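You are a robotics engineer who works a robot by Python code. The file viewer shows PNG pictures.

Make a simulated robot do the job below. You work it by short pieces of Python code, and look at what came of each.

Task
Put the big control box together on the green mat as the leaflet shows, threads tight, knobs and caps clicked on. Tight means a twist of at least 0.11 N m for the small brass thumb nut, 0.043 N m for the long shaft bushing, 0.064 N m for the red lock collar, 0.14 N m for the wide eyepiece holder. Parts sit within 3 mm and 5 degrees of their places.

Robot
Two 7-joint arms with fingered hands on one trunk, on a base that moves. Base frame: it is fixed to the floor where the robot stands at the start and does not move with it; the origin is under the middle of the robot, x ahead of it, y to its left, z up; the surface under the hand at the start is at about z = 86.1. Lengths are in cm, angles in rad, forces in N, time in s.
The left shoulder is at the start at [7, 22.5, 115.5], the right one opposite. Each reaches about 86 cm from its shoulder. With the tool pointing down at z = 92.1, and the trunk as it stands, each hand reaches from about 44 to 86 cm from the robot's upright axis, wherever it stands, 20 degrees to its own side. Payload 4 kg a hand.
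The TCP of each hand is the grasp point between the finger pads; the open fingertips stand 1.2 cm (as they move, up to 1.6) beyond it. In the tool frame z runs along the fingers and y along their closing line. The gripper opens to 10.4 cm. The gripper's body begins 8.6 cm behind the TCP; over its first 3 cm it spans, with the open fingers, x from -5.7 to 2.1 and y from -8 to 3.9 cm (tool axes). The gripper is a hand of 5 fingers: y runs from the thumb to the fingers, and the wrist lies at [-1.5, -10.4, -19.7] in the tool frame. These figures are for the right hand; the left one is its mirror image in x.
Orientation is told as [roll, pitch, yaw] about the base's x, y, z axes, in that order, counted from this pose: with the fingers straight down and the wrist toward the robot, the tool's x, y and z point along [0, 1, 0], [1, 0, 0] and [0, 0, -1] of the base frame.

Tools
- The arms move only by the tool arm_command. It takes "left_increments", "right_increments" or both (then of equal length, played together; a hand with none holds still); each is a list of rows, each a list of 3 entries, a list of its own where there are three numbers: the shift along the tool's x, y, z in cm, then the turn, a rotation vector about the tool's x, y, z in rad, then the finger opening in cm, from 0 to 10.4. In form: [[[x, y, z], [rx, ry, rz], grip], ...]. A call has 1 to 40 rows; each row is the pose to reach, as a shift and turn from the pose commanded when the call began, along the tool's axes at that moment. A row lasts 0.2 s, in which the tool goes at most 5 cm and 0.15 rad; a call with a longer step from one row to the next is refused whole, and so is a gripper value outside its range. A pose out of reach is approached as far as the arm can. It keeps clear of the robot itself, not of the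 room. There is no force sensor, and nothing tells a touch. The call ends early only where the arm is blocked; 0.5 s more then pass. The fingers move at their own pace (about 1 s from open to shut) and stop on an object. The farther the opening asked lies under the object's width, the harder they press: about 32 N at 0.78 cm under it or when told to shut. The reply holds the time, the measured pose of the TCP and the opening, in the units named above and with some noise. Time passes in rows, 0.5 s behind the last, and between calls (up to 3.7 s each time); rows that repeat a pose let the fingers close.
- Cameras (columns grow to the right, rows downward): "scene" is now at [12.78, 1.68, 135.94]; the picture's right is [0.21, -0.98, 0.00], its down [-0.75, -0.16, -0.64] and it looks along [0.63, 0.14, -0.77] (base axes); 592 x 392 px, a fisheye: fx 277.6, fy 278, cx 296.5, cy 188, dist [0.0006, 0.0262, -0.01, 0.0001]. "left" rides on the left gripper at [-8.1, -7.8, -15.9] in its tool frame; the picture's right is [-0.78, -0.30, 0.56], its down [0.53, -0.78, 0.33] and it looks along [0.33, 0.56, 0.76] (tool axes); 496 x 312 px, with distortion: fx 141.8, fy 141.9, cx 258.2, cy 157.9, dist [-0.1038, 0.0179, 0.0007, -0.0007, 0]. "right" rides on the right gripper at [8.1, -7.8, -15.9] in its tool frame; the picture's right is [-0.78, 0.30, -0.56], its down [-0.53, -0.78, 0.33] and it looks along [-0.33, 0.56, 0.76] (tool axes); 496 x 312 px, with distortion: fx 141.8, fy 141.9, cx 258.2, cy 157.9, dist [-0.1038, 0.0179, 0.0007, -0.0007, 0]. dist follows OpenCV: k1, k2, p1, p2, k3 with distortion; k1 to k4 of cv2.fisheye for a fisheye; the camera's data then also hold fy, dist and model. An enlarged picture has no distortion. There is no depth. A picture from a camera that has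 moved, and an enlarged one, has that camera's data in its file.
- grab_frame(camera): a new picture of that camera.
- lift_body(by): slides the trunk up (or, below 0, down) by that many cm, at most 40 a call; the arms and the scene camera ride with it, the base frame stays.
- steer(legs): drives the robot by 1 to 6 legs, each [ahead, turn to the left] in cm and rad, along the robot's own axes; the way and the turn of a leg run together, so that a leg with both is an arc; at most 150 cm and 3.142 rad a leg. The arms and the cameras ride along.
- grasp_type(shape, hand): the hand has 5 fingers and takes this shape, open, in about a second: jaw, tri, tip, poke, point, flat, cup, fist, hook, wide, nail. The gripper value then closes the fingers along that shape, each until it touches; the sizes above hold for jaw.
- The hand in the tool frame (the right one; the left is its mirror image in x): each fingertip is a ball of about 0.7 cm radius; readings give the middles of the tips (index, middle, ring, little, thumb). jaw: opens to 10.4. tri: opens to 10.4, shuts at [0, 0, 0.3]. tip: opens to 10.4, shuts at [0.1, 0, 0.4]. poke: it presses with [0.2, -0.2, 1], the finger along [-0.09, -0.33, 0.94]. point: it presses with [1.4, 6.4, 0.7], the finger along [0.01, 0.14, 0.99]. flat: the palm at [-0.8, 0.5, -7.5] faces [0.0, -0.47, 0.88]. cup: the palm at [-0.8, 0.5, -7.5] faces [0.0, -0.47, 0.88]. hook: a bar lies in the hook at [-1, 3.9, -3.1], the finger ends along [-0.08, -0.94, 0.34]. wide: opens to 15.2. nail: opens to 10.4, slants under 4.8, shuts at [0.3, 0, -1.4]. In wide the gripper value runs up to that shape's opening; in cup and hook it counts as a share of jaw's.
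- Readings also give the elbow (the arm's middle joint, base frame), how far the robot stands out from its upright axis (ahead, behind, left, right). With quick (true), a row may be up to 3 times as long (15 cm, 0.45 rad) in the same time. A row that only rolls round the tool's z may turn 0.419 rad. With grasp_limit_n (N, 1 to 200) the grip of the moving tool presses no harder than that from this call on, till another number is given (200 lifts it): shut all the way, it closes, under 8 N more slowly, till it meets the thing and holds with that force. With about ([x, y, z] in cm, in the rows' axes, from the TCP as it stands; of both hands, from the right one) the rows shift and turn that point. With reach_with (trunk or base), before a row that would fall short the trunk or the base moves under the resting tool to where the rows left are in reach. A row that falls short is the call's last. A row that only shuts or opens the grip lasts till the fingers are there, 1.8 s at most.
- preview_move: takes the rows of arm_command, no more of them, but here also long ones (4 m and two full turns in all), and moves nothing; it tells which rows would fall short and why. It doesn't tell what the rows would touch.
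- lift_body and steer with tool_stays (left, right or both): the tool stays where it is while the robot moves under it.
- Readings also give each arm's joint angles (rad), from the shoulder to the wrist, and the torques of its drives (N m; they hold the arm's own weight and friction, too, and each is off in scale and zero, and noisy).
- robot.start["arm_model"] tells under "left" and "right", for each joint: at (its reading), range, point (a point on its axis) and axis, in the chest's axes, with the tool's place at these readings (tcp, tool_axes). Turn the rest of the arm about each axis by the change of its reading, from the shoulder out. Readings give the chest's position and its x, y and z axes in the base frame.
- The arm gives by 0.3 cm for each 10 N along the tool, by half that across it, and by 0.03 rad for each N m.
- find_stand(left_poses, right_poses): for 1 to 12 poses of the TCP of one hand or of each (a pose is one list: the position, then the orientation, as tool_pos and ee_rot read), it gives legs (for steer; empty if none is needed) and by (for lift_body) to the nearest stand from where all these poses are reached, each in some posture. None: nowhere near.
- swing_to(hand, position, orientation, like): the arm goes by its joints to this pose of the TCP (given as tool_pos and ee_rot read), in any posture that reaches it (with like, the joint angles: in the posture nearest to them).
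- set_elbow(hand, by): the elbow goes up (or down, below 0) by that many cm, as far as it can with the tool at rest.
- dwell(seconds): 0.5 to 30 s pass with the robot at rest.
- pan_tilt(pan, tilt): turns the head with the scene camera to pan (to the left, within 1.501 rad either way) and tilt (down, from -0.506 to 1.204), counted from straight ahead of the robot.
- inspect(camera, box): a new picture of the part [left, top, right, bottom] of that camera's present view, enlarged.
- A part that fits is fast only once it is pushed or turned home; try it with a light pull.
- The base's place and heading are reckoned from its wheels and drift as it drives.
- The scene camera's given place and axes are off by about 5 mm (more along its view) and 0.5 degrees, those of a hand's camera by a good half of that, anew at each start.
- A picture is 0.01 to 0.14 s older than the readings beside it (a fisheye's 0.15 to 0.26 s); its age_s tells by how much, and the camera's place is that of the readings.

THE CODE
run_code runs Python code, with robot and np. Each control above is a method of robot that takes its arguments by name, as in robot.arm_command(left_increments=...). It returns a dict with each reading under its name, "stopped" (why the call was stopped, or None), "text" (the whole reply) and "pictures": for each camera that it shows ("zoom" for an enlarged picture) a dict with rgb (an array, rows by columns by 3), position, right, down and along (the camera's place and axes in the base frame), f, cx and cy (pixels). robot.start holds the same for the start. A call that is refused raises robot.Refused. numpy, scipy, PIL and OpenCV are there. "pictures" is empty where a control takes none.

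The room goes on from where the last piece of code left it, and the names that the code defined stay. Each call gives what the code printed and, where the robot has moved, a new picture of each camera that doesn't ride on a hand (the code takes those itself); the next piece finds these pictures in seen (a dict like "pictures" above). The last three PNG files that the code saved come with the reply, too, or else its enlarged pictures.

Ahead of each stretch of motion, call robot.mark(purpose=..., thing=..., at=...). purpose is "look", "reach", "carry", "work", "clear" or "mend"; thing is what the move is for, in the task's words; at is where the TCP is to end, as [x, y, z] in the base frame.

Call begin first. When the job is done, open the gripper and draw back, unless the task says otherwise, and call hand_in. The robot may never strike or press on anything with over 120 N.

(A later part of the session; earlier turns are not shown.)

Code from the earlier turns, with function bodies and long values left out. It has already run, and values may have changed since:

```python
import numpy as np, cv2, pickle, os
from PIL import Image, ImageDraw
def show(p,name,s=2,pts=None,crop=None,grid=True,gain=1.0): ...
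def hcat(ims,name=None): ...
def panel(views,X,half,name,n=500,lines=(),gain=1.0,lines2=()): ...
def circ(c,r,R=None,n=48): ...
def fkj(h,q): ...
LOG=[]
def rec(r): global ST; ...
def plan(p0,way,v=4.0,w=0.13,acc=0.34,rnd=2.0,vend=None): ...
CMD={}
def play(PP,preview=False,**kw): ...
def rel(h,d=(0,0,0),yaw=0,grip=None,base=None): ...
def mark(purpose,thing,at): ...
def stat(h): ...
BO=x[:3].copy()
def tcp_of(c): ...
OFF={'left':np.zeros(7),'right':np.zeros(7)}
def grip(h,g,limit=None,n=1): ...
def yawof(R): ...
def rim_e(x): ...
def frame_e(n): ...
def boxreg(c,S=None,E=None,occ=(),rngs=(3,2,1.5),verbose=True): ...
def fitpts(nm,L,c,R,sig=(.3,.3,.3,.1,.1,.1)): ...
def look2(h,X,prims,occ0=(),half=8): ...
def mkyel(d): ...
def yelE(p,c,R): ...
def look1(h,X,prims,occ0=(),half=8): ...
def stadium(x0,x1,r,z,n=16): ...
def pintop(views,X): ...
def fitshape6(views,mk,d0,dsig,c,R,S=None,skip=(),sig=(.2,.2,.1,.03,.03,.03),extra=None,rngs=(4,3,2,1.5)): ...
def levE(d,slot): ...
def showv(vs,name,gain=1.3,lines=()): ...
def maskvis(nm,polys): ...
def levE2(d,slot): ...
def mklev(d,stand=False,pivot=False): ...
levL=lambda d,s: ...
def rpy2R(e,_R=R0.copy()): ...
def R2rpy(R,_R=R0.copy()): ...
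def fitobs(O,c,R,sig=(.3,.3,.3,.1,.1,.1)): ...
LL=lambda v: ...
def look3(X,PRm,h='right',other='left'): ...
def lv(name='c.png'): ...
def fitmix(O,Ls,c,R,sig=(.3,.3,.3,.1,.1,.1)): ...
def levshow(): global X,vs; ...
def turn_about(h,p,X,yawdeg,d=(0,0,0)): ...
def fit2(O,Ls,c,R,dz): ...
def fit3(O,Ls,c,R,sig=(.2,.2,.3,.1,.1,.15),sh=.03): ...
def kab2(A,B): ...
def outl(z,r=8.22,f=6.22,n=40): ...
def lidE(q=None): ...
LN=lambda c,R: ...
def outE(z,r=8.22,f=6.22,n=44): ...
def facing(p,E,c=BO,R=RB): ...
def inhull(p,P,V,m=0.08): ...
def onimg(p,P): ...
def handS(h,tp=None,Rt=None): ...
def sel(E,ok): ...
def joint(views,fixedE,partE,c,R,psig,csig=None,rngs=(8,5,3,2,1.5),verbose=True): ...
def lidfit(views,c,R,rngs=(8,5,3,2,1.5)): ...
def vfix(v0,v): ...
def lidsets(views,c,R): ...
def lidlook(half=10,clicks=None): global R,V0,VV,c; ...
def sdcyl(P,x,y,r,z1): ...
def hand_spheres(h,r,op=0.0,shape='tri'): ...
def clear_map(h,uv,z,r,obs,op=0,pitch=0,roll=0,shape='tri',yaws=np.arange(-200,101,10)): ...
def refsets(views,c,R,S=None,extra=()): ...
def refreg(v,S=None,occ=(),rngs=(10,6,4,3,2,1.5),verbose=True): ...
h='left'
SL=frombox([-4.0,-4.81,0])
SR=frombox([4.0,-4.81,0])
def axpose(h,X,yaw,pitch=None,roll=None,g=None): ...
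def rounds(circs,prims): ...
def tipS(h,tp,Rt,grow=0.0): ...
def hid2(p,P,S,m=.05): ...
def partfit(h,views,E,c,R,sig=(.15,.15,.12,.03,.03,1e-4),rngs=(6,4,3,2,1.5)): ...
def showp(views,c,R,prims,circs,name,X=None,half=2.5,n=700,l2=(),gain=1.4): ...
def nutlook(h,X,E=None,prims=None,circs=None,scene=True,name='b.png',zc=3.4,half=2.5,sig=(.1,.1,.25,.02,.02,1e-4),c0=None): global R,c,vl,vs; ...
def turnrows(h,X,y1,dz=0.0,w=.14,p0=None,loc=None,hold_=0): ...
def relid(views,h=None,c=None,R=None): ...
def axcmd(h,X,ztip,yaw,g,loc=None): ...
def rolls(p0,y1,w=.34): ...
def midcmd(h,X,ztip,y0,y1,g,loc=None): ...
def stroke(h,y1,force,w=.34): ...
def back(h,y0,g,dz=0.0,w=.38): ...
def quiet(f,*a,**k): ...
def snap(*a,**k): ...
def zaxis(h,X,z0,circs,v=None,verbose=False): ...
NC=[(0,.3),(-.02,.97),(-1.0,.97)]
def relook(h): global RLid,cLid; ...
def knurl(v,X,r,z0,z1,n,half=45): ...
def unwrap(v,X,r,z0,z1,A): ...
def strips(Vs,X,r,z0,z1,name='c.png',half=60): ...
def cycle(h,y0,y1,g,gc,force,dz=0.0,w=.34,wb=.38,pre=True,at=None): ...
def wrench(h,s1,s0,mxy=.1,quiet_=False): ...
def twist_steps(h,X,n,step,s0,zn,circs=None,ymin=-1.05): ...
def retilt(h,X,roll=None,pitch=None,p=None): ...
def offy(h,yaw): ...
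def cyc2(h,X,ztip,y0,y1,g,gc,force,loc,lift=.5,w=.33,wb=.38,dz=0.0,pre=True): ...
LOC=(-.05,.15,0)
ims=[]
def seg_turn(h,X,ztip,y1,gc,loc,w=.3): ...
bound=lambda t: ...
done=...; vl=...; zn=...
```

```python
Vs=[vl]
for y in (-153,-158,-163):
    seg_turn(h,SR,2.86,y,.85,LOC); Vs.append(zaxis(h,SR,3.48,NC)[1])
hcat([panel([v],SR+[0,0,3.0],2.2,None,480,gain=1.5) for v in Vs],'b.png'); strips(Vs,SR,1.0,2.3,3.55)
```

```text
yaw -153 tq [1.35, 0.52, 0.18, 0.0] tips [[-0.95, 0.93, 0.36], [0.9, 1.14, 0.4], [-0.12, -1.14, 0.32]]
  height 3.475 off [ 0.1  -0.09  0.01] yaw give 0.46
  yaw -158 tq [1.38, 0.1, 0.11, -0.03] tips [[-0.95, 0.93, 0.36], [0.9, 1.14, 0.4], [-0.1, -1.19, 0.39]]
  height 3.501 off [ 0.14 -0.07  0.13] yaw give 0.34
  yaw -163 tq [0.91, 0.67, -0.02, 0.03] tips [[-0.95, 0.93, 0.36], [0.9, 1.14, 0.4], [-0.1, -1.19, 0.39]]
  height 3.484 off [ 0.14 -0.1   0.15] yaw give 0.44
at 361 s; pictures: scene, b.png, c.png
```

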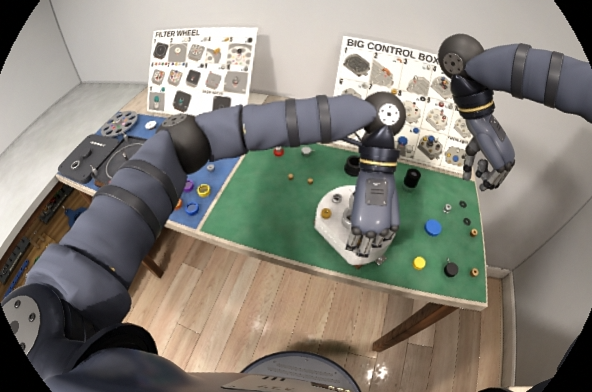

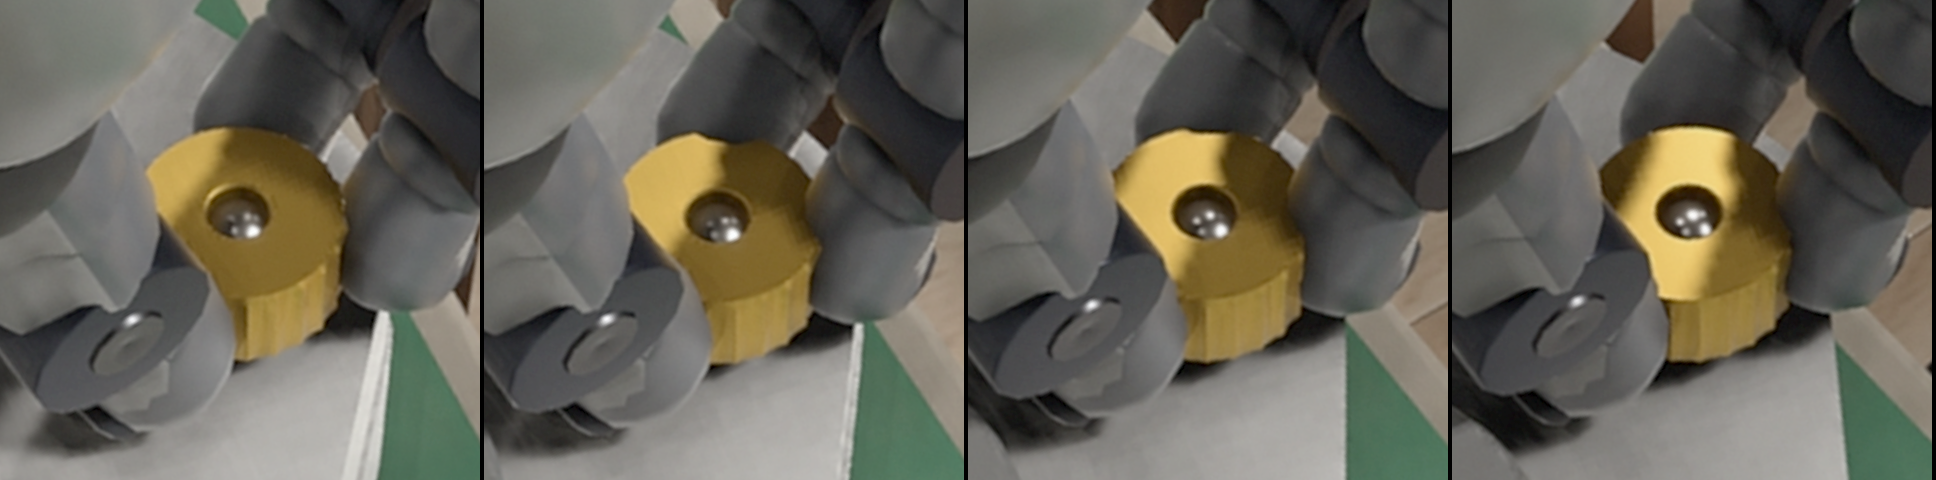

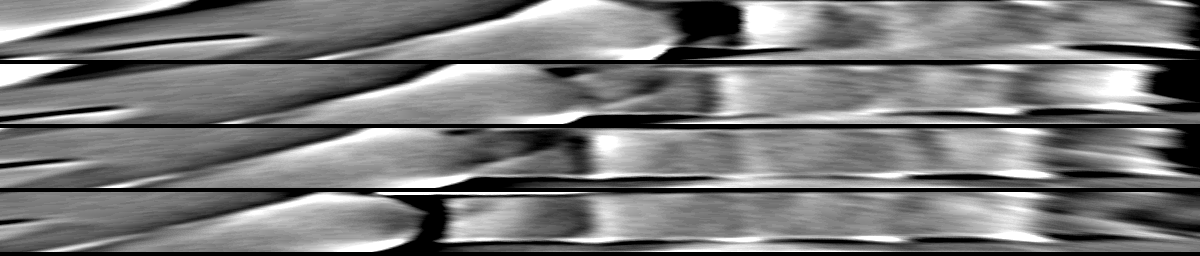

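```python
ya=np.degrees(CMD[h][5]); a=CMD[h].copy(); a[6]=2.6
Y=np.degrees(plan(np.r_[0,0,0,0,0,np.radians(ya),0],[np.r_[0,0,0,0,0,np.radians(-50),0]],w=.38,acc=.5)[:,5])
rows=[a,axcmd(h,SR,3.3,ya+.5,2.6,(-.02,.08,0))]+[axcmd(h,SR,2.9+.5*min(1,3*(y+50)/(ya+50)),y,2.6,(-.02,.08,0)) for y in Y]; rows+=[rows[-1]]
play({h:np.array(rows)},quick=True); s0=ST
zn,vl=zaxis(h,SR,3.47,NC); tp,Rt=tcp_of(vl); e=Rt.T@(SR+[0,0,3.45]-tp); print('nut top in tool',e)
t=CMD[h].copy(); t[:3]+=Rt@np.r_[e[:2]-[-.02,.08],e[2]+.17]; t[6]=.8
play({h:np.array([t]*5)},grasp_limit_n=22)
Vs=twist_steps(h,SR,4,8,s0,3.45)
hcat([panel([v],SR+[0,0,3.0],2.2,None,380,gain=1.5) for v in Vs],'b.png'); strips(Vs,SR,1.0,2.3,3.55)
```

```text
height 3.451 off [-0.04 -0.23 -0.02] yaw give 0.17
nut top in tool [ 0.1   0.13 -0.16]
-50 tips [[-0.95, 1.15, 0.47], [1.04, 0.42, 0.23], [-0.26, -1.01, 0.15]] F [-2.1  2.7  3.8] Mz 0.07 off [-0.01  0.08  0.06]
at 365 s; pictures: scene, b.png, c.png
```

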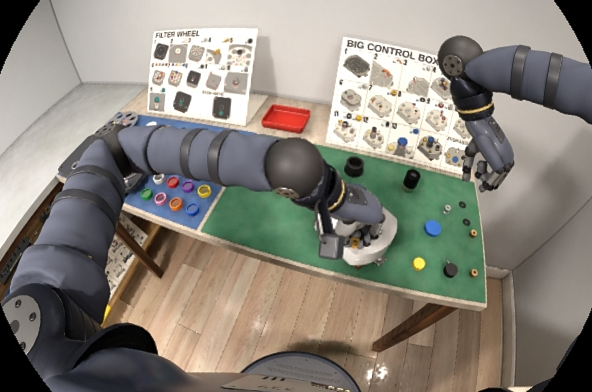

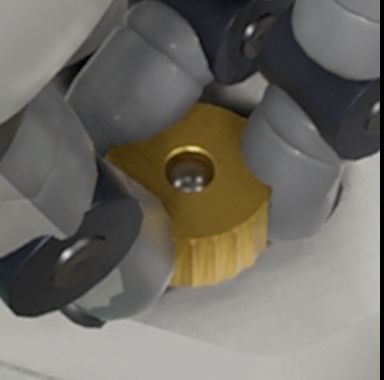

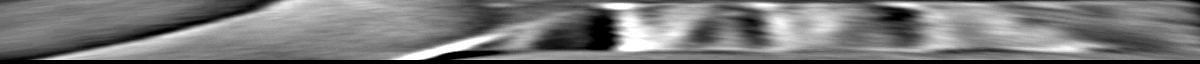

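```python
a=CMD[h].copy(); a[6]=2.4; b_=a.copy(); b_[:3]+=Rt@np.array([-.07,0,.04])
mark('mend','thumb nut',b_)
play({h:np.array([a,b_,b_])}); s0=ST
zn,vl=zaxis(h,SR,3.45,NC); tp,Rt=tcp_of(vl); e=Rt.T@(SR+[0,0,3.45]-tp); print('nut top in tool',e,ST[h+'_fingertips'])
t=CMD[h].copy(); t[6]=1.0; t[5]-=.003
play({h:np.array([t]*5)},grasp_limit_n=16); mark('work','thumb nut',t)
Vs=twist_steps(h,SR,4,8,s0,3.45)
hcat([panel([v],SR+[0,0,3.0],2.2,None,380,gain=1.5) for v in Vs],'b.png'); strips(Vs,SR,1.0,2.3,3.55)
```

```text
height 3.450 off [ 0.01 -0.1   0.01] yaw give -0.00
nut top in tool [-0.07  0.15 -0.18] [[-0.91, 1.85, 0.36], [0.88, 1.9, 0.41], [2.53, -0.65, -5.53], [3.65, -0.82, -6.16], [-0.05, -1.99, 0.28]]
-50 tips [[-0.82, 1.02, 0.28], [0.9, 0.83, 0.25], [-0.16, -0.83, 0.17]] F [0.  3.  1.1] Mz -0.02 off [-0.11 -0.02 -0.03]
at 368 s; pictures: scene, b.png, c.png
```

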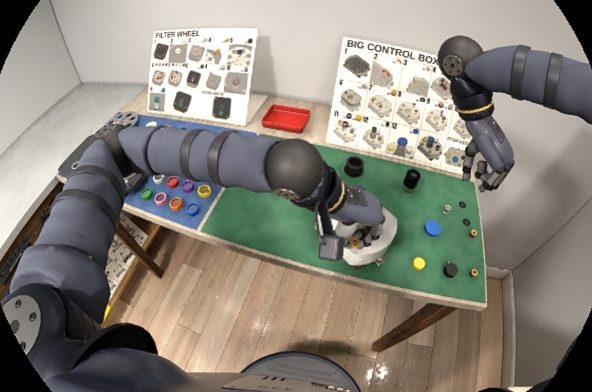

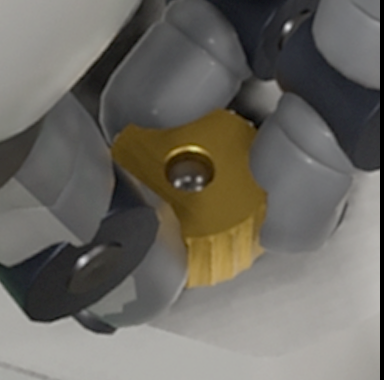

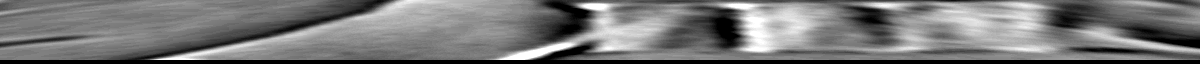

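```python
Vs=twist_steps(h,SR,4,7,s0,3.45,ymin=-.5)
hcat([panel([v],SR+[0,0,3.0],2.2,None,380,gain=1.5) for v in Vs],'b.png'); strips(Vs,SR,1.0,2.3,3.55)
```

```text
-50 tips [[-0.82, 1.02, 0.28], [0.9, 0.83, 0.25], [-0.16, -0.83, 0.17]] F [0.  3.  1.1] Mz -0.02 off [-0.11 -0.02 -0.03]
-57 tips [[-0.9, 1.27, 0.4], [0.93, 1.12, 0.32], [-0.06, -1.3, 0.3]] F [-1.   0.1  1.1] Mz -0.04 off [-0.01 -0.09  0.01]
-64 tips [[-1.03, 1.03, 0.46], [0.88, 0.97, 0.42], [-0.11, -1.22, 0.34]] F [-1.1  1.3  2.9] Mz -0.06 off [-0.03 -0.08  0.09]
-71 tips [[-0.88, 1.17, 0.48], [0.88, 0.97, 0.42], [0.11, -1.33, 0.43]] F [-5.  -0.5  3.6] Mz -0.22 off [ 0.13 -0.12  0.15]
-78 tips [[-0.91, 1.05, 0.49], [0.88, 0.97, 0.42], [0.05, -1.21, 0.32]] F [0.5 1.  4.6] Mz -0.10 off [ 0.07 -0.11  0.11]
at 372 s; pictures: scene, b.png, c.png
```

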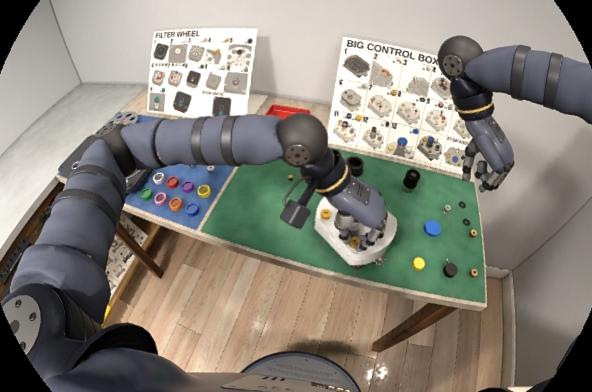

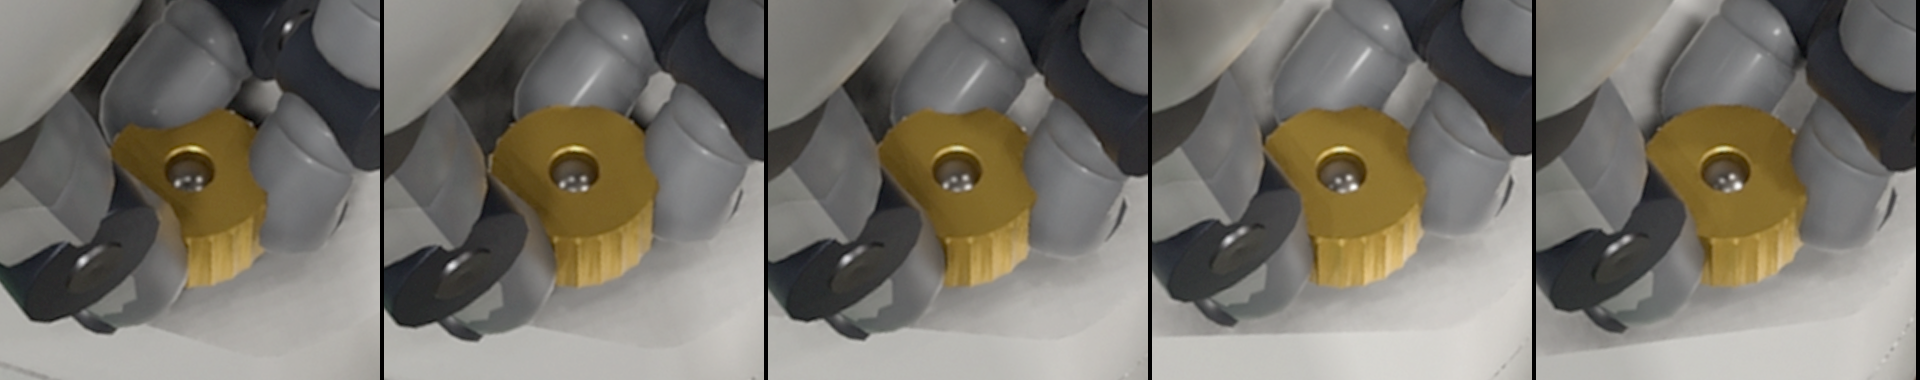

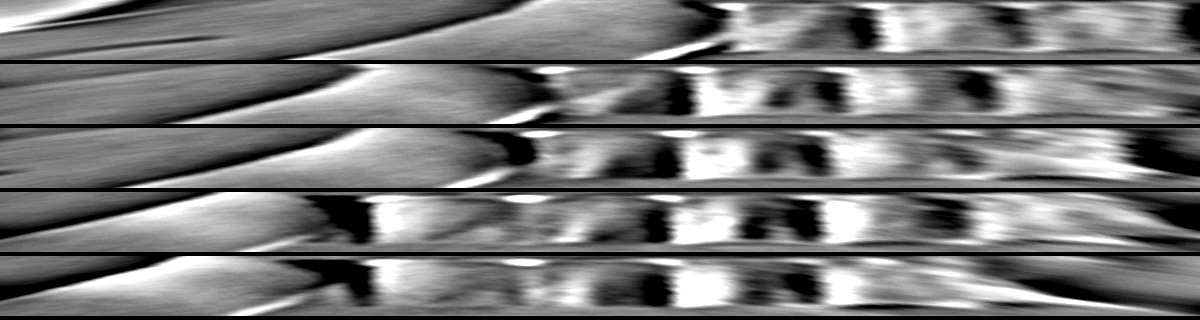

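```python
s1=ST; a1=OFF[h].copy()
grip(h,2.8); s0=ST; zn,vl=zaxis(h,SR,3.45,NC); wrench(h,s1,s0); print('give',np.degrees((a1-OFF[h])[3:6]),(a1-OFF[h])[:3])
tp,Rt=tcp_of(vl); e=Rt.T@(SR+[0,0,3.45]-tp); print('nut top in tool',e,ST[h+'_fingertips'])
t=CMD[h].copy(); t[:3]+=Rt@np.r_[e[:2]-[-.02,.08],e[2]+.17]; t[6]=.8; print(t[:3]-CMD[h][:3])
play({h:np.array([t]*6)},grasp_limit_n=22); stat(h)
zn,vl=zaxis(h,SR,3.45,NC); panel([vl],SR+[0,0,3.0],2.2,'b.png',600,gain=1.5);
```

```text
height 3.442 off [ 0.13 -0.03 -0.01] yaw give 0.07
  F tool [1.4 0.5 4.5] Mz 0.022 +- 0.070 res [-0.3 -0.8  0.4 -0.6  0.2 -0.2 -0. ]
give [ 0.06 -0.17  0.02] [-0.05 -0.08  0.11]
nut top in tool [-0.12  0.21 -0.2 ] [[-0.93, 2.04, 0.43], [0.81, 2.03, 0.4], [2.54, -0.68, -5.55], [3.59, -0.86, -6.22], [0.0, -2.19, 0.26]]
[-0.08 -0.14  0.03]
left t 374.9 pos [41.55, 7.03, 93.26] rot [0.002, -0.001, -1.363] gap 0.86 | cmd [41.34  6.56 93.4 ] [  0.    0.  -78.2] 0.8
   q [1.401, 0.518, -1.464, 2.016, 1.545, -1.014, -0.168] tips [[-0.99, 1.16, 0.4], [0.99, 0.17, -0.09], [2.55, -0.6, -6.38], [3.58, -0.81, -6.77], [-0.24, -0.74, 0.09]] chest [3.03, 0.54, 115.66]
  height 3.446 off [ 0.24  0.34 -0.02] yaw give 0.17
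at 375 s; pictures: scene, b.png
```

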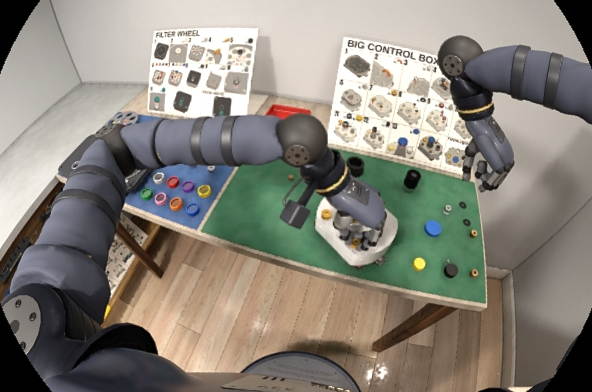

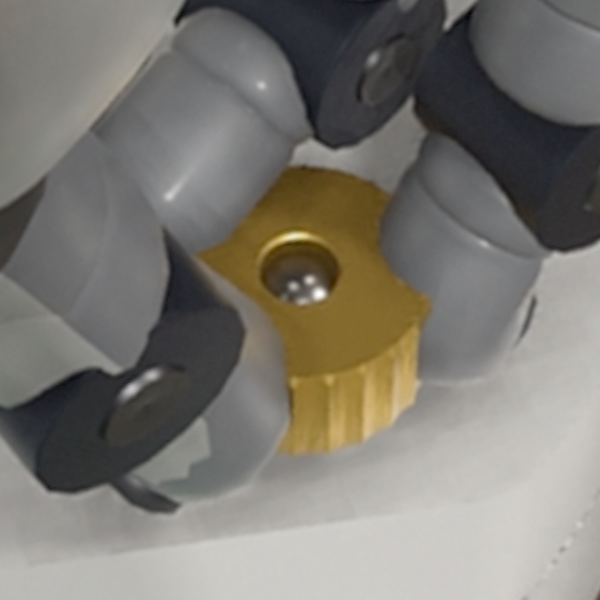

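```python
a=CMD[h].copy(); a[6]=2.4; up=rel(h,(0,0,.6),base=a); g=axcmd(h,SR,2.98,-45,2.4,(.03,.1,0)); g[:2]+=[.03,-.03]
mark('mend','thumb nut',g)
P=plan(up,[g],w=.14); play({h:np.vstack([a,up,up,P,P[-1]])}); s0=ST
zn,vl=zaxis(h,SR,3.45,NC); tp,Rt=tcp_of(vl); e=Rt.T@(SR+[0,0,3.45]-tp); print('nut top in tool',e,ST[h+'_fingertips'])
grip(h,0,7); stat(h); zn,vl=zaxis(h,SR,3.45,NC); ims=[panel([vl],SR+[0,0,3.0],2.2,None,600,gain=1.5)]
play({h:np.array([CMD[h]]*3)},grasp_limit_n=14); stat(h); zn,vl=zaxis(h,SR,3.45,NC); ims+=[panel([vl],SR+[0,0,3.0],2.2,None,600,gain=1.5)]; wrench(h,ST,s0); hcat(ims,'b.png')
```

```text
height 3.434 off [ 0.03 -0.22 -0.  ] yaw give -0.09
nut top in tool [ 0.09  0.07 -0.06] [[-0.97, 1.9, 0.43], [0.86, 1.87, 0.37], [2.55, -0.73, -5.63], [3.55, -0.81, -6.17], [-0.03, -1.97, 0.3]]
left t 380.1 pos [41.2, 6.63, 93.42] rot [0.002, -0.003, -0.786] gap 1.22 | cmd [41.32  6.66 93.51] [  0.   0. -45.] 0.0
   q [1.412, 0.508, -1.501, 2.213, 1.04, -1.138, 0.721] tips [[-0.84, 1.38, 0.42], [0.91, 1.35, 0.44], [2.5, -0.66, -6.05], [3.56, -0.64, -6.62], [-0.03, -1.37, 0.3]] chest [2.98, 0.45, 115.66]
  height 3.447 off [-0.04 -0.18 -0.01] yaw give -0.07
left t 381.1 pos [41.2, 6.64, 93.43] rot [0.004, -0.005, -0.786] gap 1.14 | cmd [41.32  6.66 93.51] [  0.   0. -45.] 0.0
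   q [1.412, 0.508, -1.501, 2.213, 1.04, -1.138, 0.721] tips [[-0.81, 1.27, 0.38], [0.91, 1.33, 0.42], [2.51, -0.53, -6.5], [3.53, -0.61, -6.92], [-0.03, -1.37, 0.3]] chest [2.97, 0.46, 115.66]
  height 3.451 off [-0.04 -0.18  0.  ] yaw give -0.09
  F tool [ 1.6  2.5 -1.4] Mz -0.023 +- 0.066 res [ 0.9 -0.9 -0.4  0.5 -0.4 -0.2  0.1]
at 381 s; pictures: scene, b.png
```

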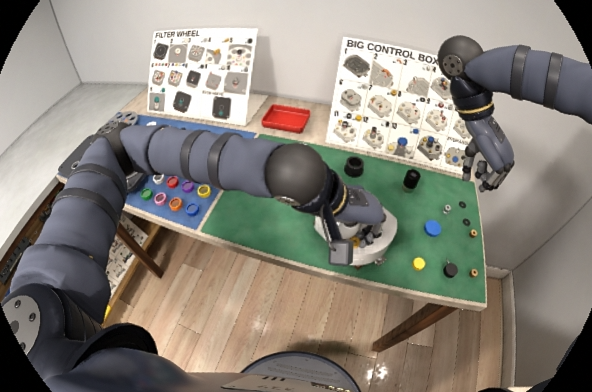

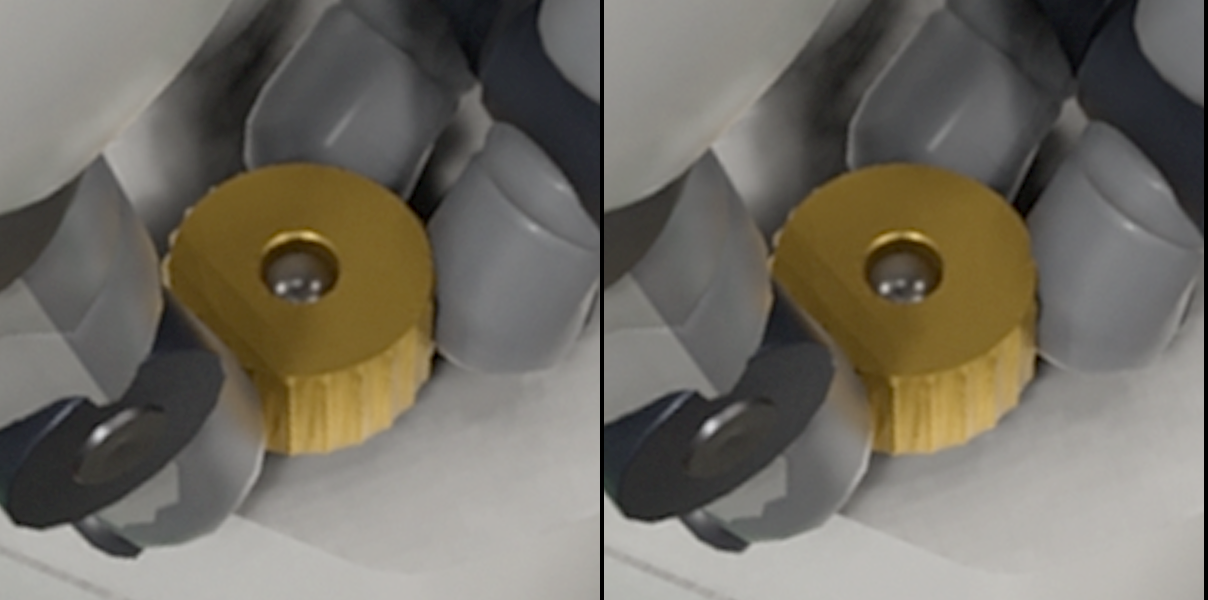

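```python
import inspect as _i
mark('work','small brass thumb nut',CMD[h][:3]); Vs=twist_steps(h,SR,4,8,s0,3.45); strips(Vs,SR,1.0,2.3,3.55)
```

```text
-45 tips [[-0.81, 1.27, 0.38], [0.91, 1.33, 0.42], [-0.03, -1.37, 0.3]] F [ 1.6  2.5 -1.4] Mz -0.02 off [-0.04 -0.18  0.  ]
-53 tips [[-0.81, 1.27, 0.38], [0.91, 1.33, 0.42], [-0.22, -1.4, 0.25]] F [ 1.1  1.6 -3.3] Mz -0.10 off [-0.03 -0.11  0.03]
-61 tips [[-0.85, 1.17, 0.27], [0.91, 1.33, 0.3], [-0.22, -1.4, 0.25]] F [-0.9  1.  -3.9] Mz -0.23 off [-0.01 -0.12  0.  ]
-69 tips [[-0.85, 1.17, 0.27], [0.95, 1.25, 0.23], [-0.22, -1.4, 0.25]] F [ 0.  1. -5.] Mz -0.32 off [ 0.02 -0.11 -0.03]
-77 tips [[-0.8, 1.19, 0.45], [0.95, 1.25, 0.23], [-0.22, -1.4, 0.25]] F [ 0.  1. -5.] Mz -0.33 off [ 0.01 -0.12 -0.  ]
at 384 s; pictures: scene, c.png
```

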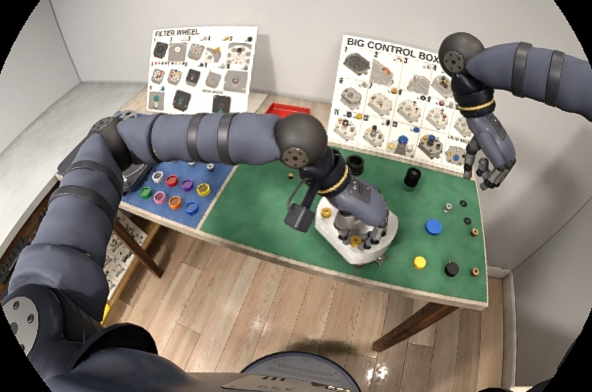

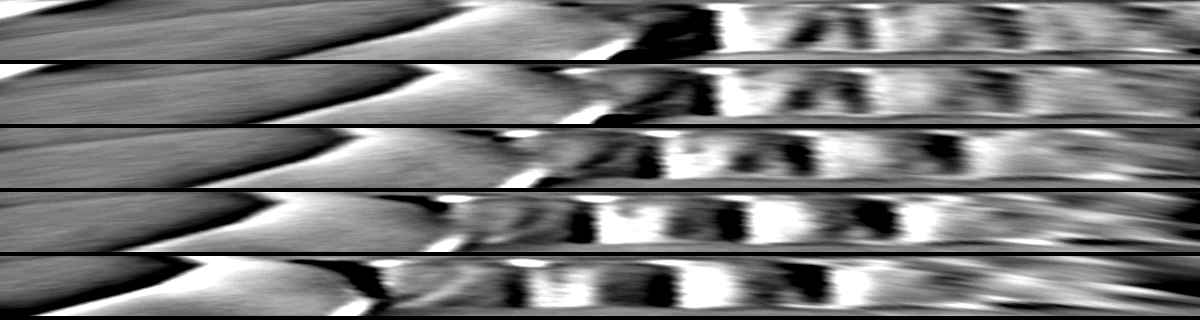

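```python
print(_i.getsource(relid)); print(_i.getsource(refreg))
u2=snap('scene',BO+[0,0,0],12,1.4,add=False); u3=snap('right',BO+[0,0,0],12,1.4,add=False); u1=snap('left',BO+[0,0,2],12,1.2,add=False)
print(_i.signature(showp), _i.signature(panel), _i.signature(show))
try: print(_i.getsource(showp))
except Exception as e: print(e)
for n,u in zip('abc',[u2,u3,u1]): Image.fromarray(u['rgb']).save(n+'.png')
```

```text
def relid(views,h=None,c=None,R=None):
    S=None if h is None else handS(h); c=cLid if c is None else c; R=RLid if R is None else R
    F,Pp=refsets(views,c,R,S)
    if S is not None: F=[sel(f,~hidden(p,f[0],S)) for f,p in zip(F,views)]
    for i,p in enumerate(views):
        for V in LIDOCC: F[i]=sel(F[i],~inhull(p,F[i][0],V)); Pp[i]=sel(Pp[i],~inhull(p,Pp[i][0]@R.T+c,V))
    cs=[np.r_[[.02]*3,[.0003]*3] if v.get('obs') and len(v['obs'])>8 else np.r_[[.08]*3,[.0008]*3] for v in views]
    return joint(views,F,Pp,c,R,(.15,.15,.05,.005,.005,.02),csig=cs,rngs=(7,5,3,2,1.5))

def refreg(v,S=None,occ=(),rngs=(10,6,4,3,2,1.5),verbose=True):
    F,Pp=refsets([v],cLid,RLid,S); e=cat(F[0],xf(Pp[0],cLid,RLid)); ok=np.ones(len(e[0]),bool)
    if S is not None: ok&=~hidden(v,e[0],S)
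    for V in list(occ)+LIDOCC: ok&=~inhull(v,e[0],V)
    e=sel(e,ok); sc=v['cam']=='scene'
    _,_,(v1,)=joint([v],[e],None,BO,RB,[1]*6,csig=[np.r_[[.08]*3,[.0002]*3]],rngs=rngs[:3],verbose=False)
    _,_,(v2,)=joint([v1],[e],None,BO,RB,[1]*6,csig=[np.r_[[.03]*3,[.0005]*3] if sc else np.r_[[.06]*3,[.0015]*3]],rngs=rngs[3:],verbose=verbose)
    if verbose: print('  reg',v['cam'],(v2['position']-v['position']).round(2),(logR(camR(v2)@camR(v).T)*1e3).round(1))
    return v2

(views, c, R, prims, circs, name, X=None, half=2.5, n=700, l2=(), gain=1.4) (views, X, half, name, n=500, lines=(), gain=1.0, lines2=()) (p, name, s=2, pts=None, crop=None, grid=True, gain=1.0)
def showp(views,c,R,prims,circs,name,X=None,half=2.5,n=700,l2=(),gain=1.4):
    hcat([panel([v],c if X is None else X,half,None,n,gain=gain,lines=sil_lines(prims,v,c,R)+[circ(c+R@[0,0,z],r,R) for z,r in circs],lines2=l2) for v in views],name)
at 384 s; pictures: a.png, b.png, c.png
```

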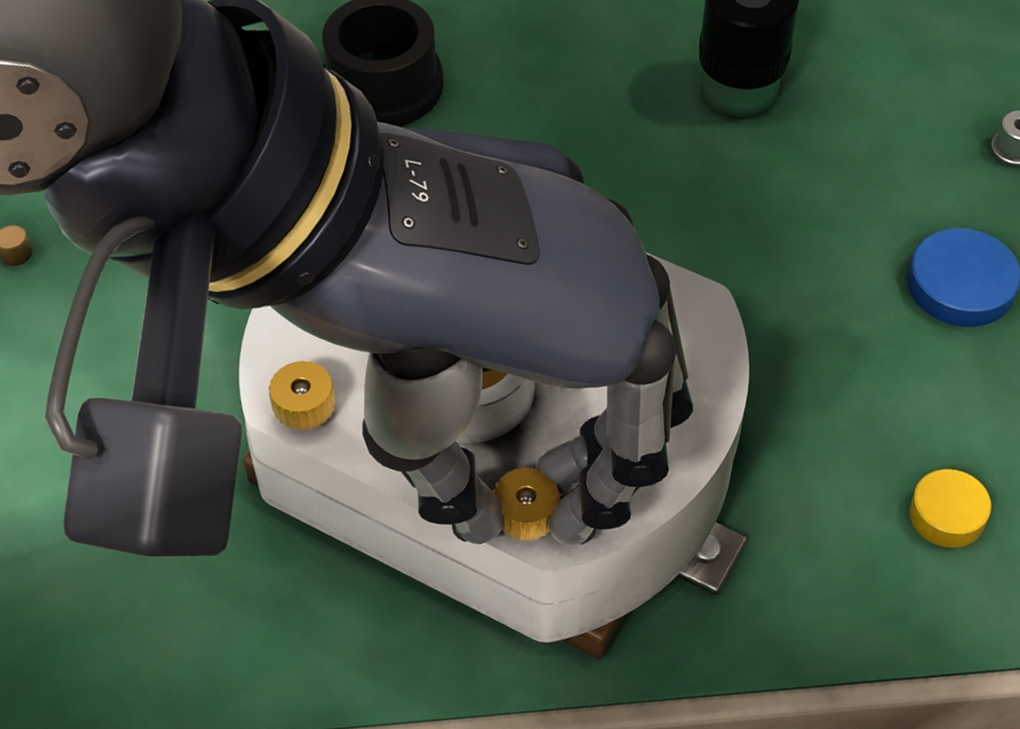

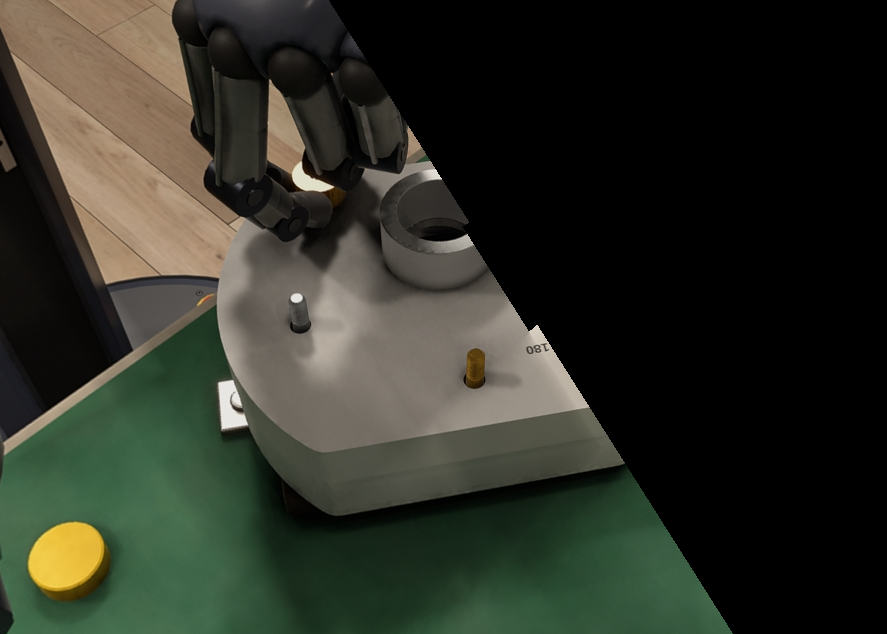

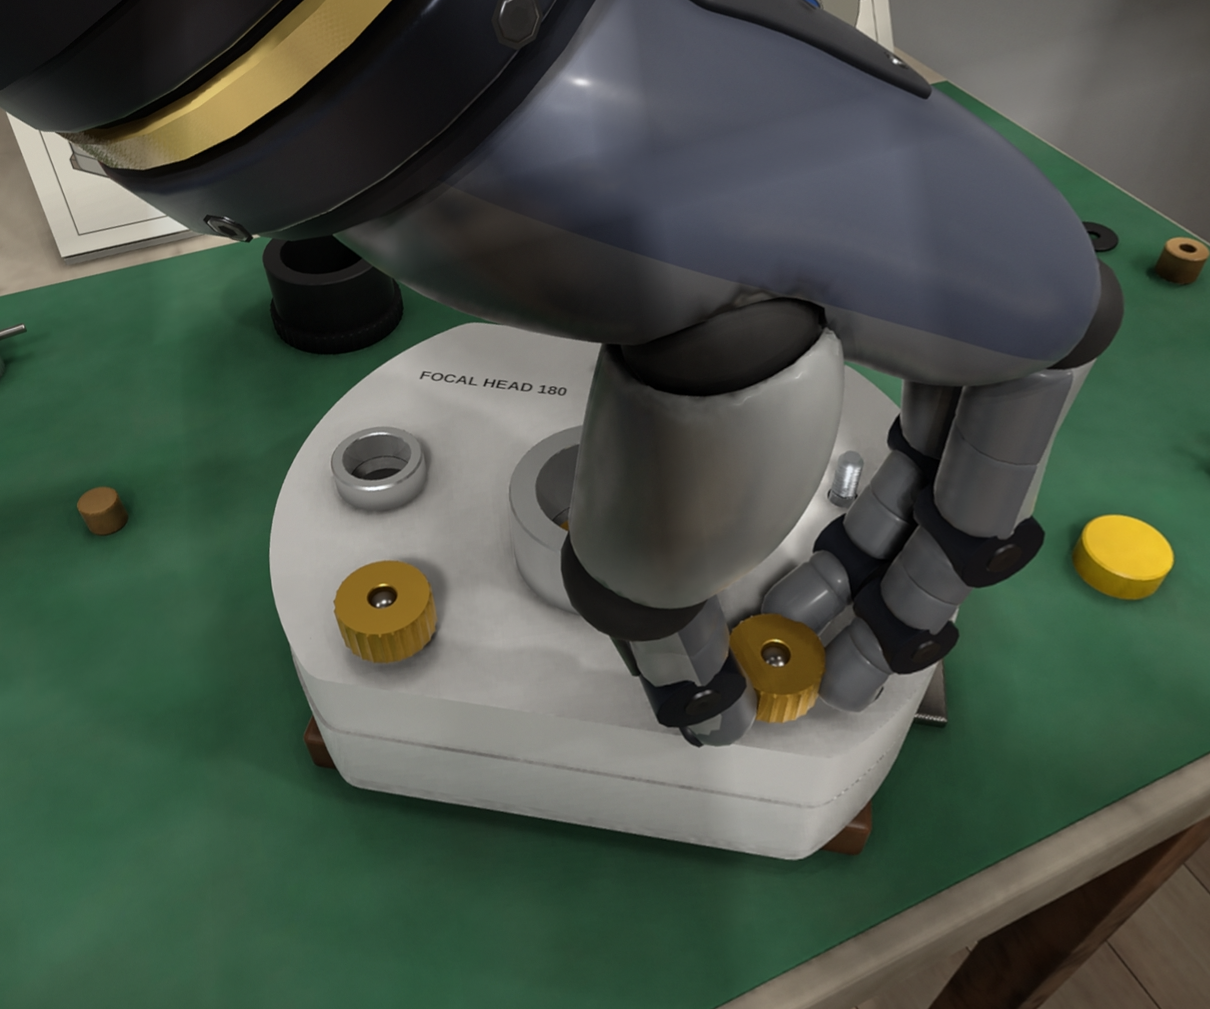

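```python
VV=relook(h)
hcat([panel([v],SR+[0,0,3.0],1.8,None,380,gain=1.3,lines=[circ(SR+[0,0,3.45],.98),circ(SR+[0,0,3.45],.3)]) for v in Vs],'a.png')
print(type(LOG),len(LOG)); 
for L in LOG[-8:]:
    print(type(L), (L.keys() if isinstance(L,dict) else len(L)))
    break
print(s0['left_joint torques'],ST['left_joint torques'],ST['left_joint angles'])
wrench(h,ST,s0)
```

```text
fit: [('122/139', 0.09), ('89/107', 0.16), ('113/148', 0.16)]
  cams [([-0.01, 0.0, 0.01], [0.0, -0.0, -0.1]), ([-0.01, -0.01, 0.02], [-0.0, -0.0, -0.2]), ([-0.06, -0.07, 0.03], [0.3, 0.2, -0.4])]
lid box pos [0.04 0.08 0.01] yaw -0.08 lean (u,v) deg [-0.07  0.09]
<class 'list'> 185
<class 'dict'> dict_keys(['stopped', 'text', 'time_s', 'left_tool_pos', 'left_ee_rot', 'left_finger_gap', 'left_shape', 'left_fingertips', 'left_joint angles', 'left_joint torques', 'left_elbow', 'right_tool_pos', 'right_ee_rot', 'right_finger_gap', 'right_shape', 'right_fingertips', 'right_joint angles', 'right_joint torques', 'right_elbow', "left joints allow a turn about the tool's z of", 'trunk travel left (down, up)', 'robot x, y, heading', 'stands out', 'chest position', 'chest axes', 'head pan, tilt'])
[20.49, -0.38, 10.44, 1.6, -0.47, 0.29, 0.09] [20.93, -1.35, 12.5, 0.95, 0.23, 0.98, 0.03] [1.442, 0.518, -1.491, 2.03, 1.555, -0.991, -0.126]
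  F tool [ 0.  1. -5.] Mz -0.330 +- 0.071 res [ 1.4  0.3 -0.5  4.7 -3.1  0.   0.7]
at 384 s; pictures: a.png
```

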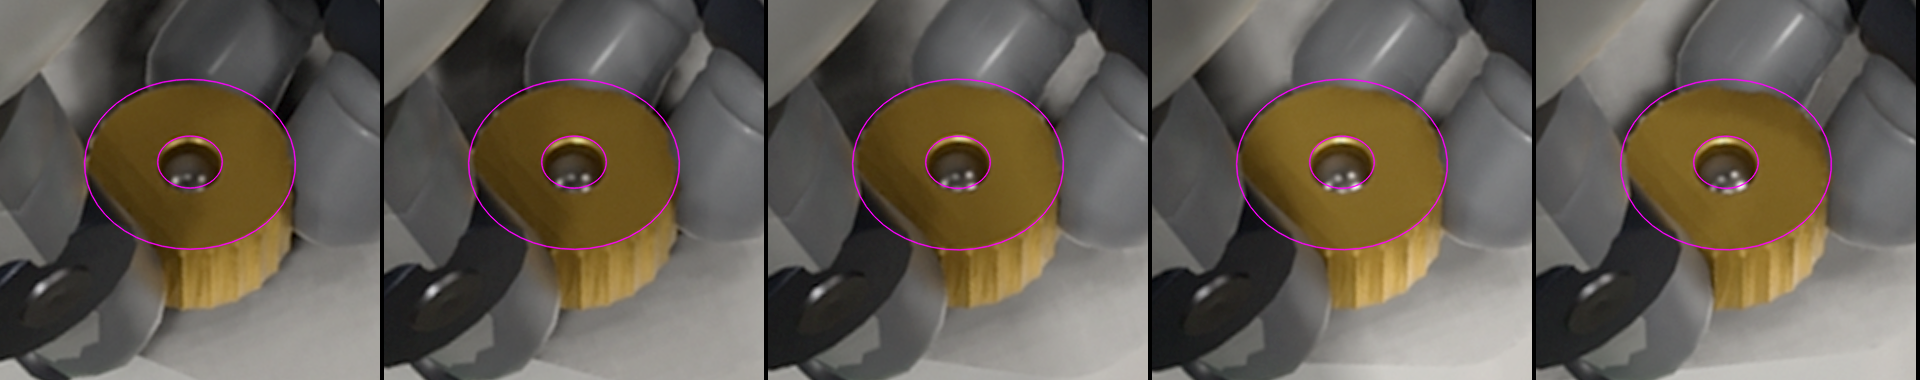

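```python
Vs2=twist_steps(h,SR,3,8,s0,3.45); strips(Vs[-2:-1]+Vs2,SR,1.0,2.3,3.55)
for L in LOG[-8:]: print(round(np.degrees(L['left_ee_rot'][2]),1),L['left_joint torques'],L['left_joint angles'])
```

```text
-77 tips [[-0.8, 1.19, 0.45], [0.95, 1.25, 0.23], [-0.22, -1.4, 0.25]] F [ 0.  1. -5.] Mz -0.33 off [ 0.01 -0.13  0.  ]
-85 tips [[-0.9, 1.19, 0.35], [0.95, 1.25, 0.23], [-0.22, -1.4, 0.25]] F [-1.4  1.5 -4.7] Mz -0.35 off [ 0.04 -0.11 -0.  ]
-93 tips [[-0.93, 1.28, 0.35], [0.95, 1.25, 0.23], [0.15, -1.38, 0.29]] F [-1.5  1.2 -5.9] Mz -0.40 off [ 0.14 -0.05 -0.01]
-101 tips [[-0.91, 1.13, 0.47], [0.91, 1.14, 0.22], [0.47, -1.38, 0.23]] F [-4.1  1.7 -6. ] Mz -0.37 off [ 0.2  -0.14 -0.03]
-45.0 [20.95, 0.09, 11.68, 0.58, -1.03, 0.59, 0.09] [1.412, 0.508, -1.501, 2.213, 1.04, -1.138, 0.721]
-52.8 [20.99, 0.06, 12.21, 0.9, -0.73, 0.87, 0.09] [1.454, 0.527, -1.517, 2.182, 1.166, -1.052, 0.539]
-60.9 [21.34, -1.32, 12.05, 1.5, -0.03, 1.0, 0.09] [1.456, 0.534, -1.513, 2.135, 1.293, -1.0, 0.319]
-68.8 [20.88, -1.19, 12.68, 1.03, 0.01, 1.05, 0.02] [1.452, 0.531, -1.508, 2.086, 1.422, -0.981, 0.101]
-77.1 [20.93, -1.35, 12.5, 0.95, 0.23, 0.98, 0.03] [1.442, 0.518, -1.491, 2.03, 1.555, -0.991, -0.126]
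-84.9 [21.36, -1.62, 11.89, 1.84, 0.68, 0.88, 0.04] [1.433, 0.503, -1.487, 1.976, 1.665, -1.014, -0.332]
-92.8 [22.04, -1.92, 12.14, 1.82, 0.95, 0.72, 0.01] [1.417, 0.476, -1.464, 1.916, 1.761, -1.073, -0.522]
-101.1 [21.63, -1.82, 11.59, 2.94, 1.7, 0.31, 0.09] [1.401, 0.443, -1.442, 1.857, 1.84, -1.145, -0.702]
at 386 s; pictures: scene, c.png
```

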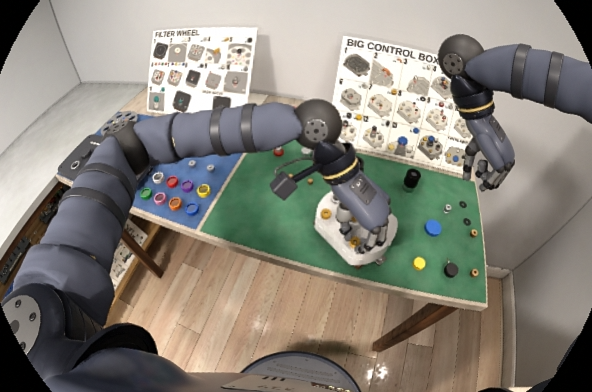

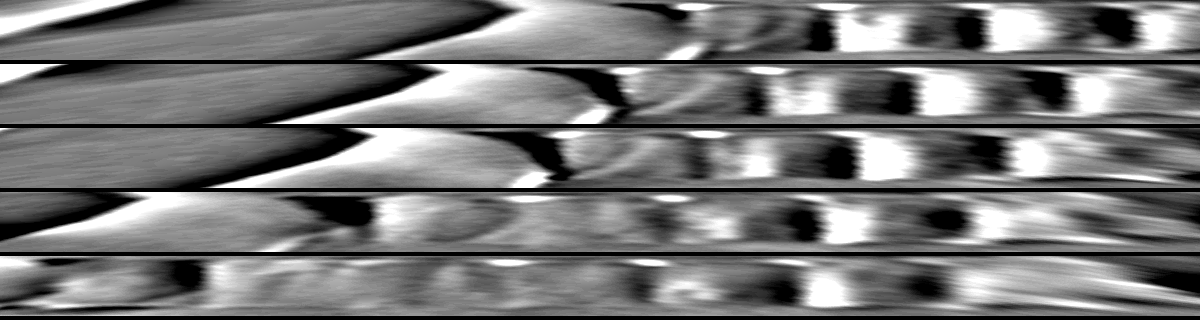

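```python
s1=dict(ST)
mark('clear','small brass thumb nut',CMD[h][:3]); grip(h,2.6,14); stat(h)
print(s1['left_joint torques'],ST['left_joint torques']); wrench(h,s1,ST)
z_,v=zaxis(h,SR,3.45,NC); strips([Vs2[-1],v],SR,1.0,2.3,3.55)
z2,v2=zaxis(h,SL,3.45,NC,v=v)
hcat([panel([v],SR+[0,0,3.0],1.8,None,500,gain=1.3),panel([v],SL+[0,0,3.0],1.8,None,500,gain=1.3)],'a.png')
```

```text
left t 387.1 pos [41.18, 6.44, 93.65] rot [0.002, -0.003, -1.765] gap 2.66 | cmd [41.32  6.66 93.51] [   0.    0. -101.] 2.6
   q [1.401, 0.442, -1.442, 1.859, 1.84, -1.148, -0.698] tips [[-0.89, 1.93, 0.37], [0.87, 1.95, 0.34], [2.52, -0.63, -5.67], [3.66, -0.85, -6.37], [-0.05, -2.13, 0.26]] chest [2.94, 0.3, 115.45]
[21.63, -1.82, 11.59, 2.94, 1.7, 0.31, 0.09] [22.09, 0.29, 10.91, 1.33, 0.54, 0.35, 0.07]
  F tool [-3.5  2.4 -3. ] Mz -0.239 +- 0.070 res [ 0.8  1.1 -0.5  1.1 -0.2  0.3 -0. ]
  height 3.443 off [ 0.01 -0.18  0.06] yaw give -0.15
  height 3.450 off [ 0.01 -0.18  0.06] yaw give -0.15
at 387 s; pictures: scene, c.png, a.png
```

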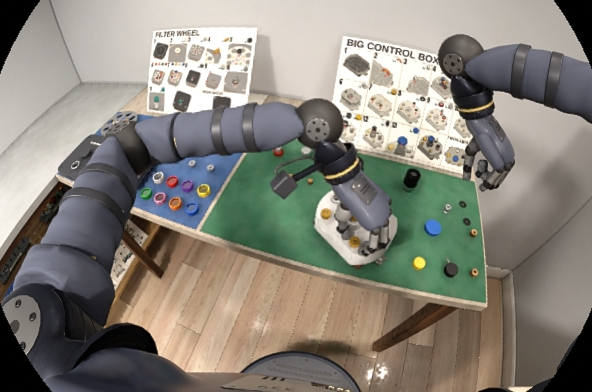

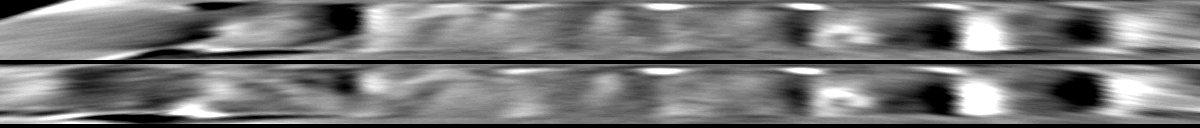

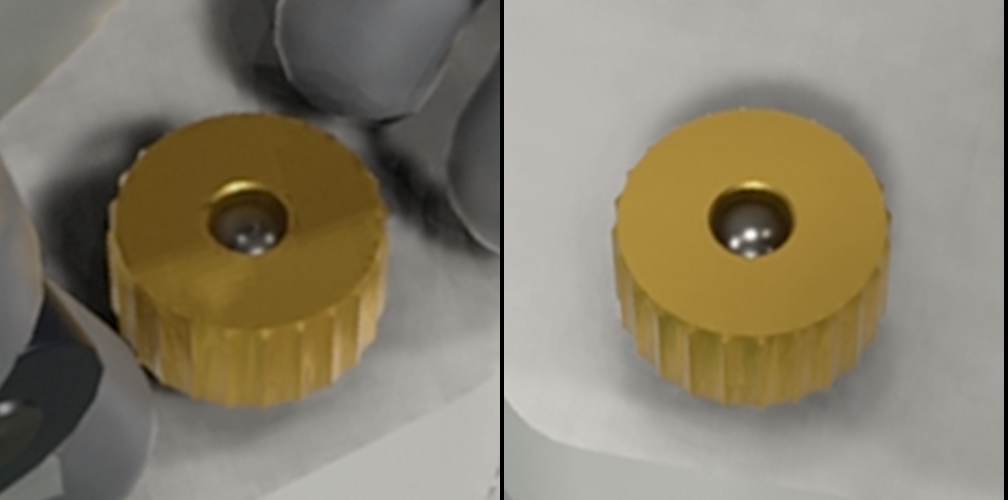

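```python
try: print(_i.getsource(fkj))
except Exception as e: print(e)
r_=fkj('left',np.array(ST['left_joint angles'])); print([np.shape(x) for x in r_])
print(robot.start['arm_model']['left'].keys() if isinstance(robot.start['arm_model']['left'],dict) else robot.start['arm_model']['left'])
```

```text
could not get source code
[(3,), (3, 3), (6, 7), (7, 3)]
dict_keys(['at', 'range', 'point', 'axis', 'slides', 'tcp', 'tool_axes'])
at 387 s; pictures: none, as the robot has not moved
```

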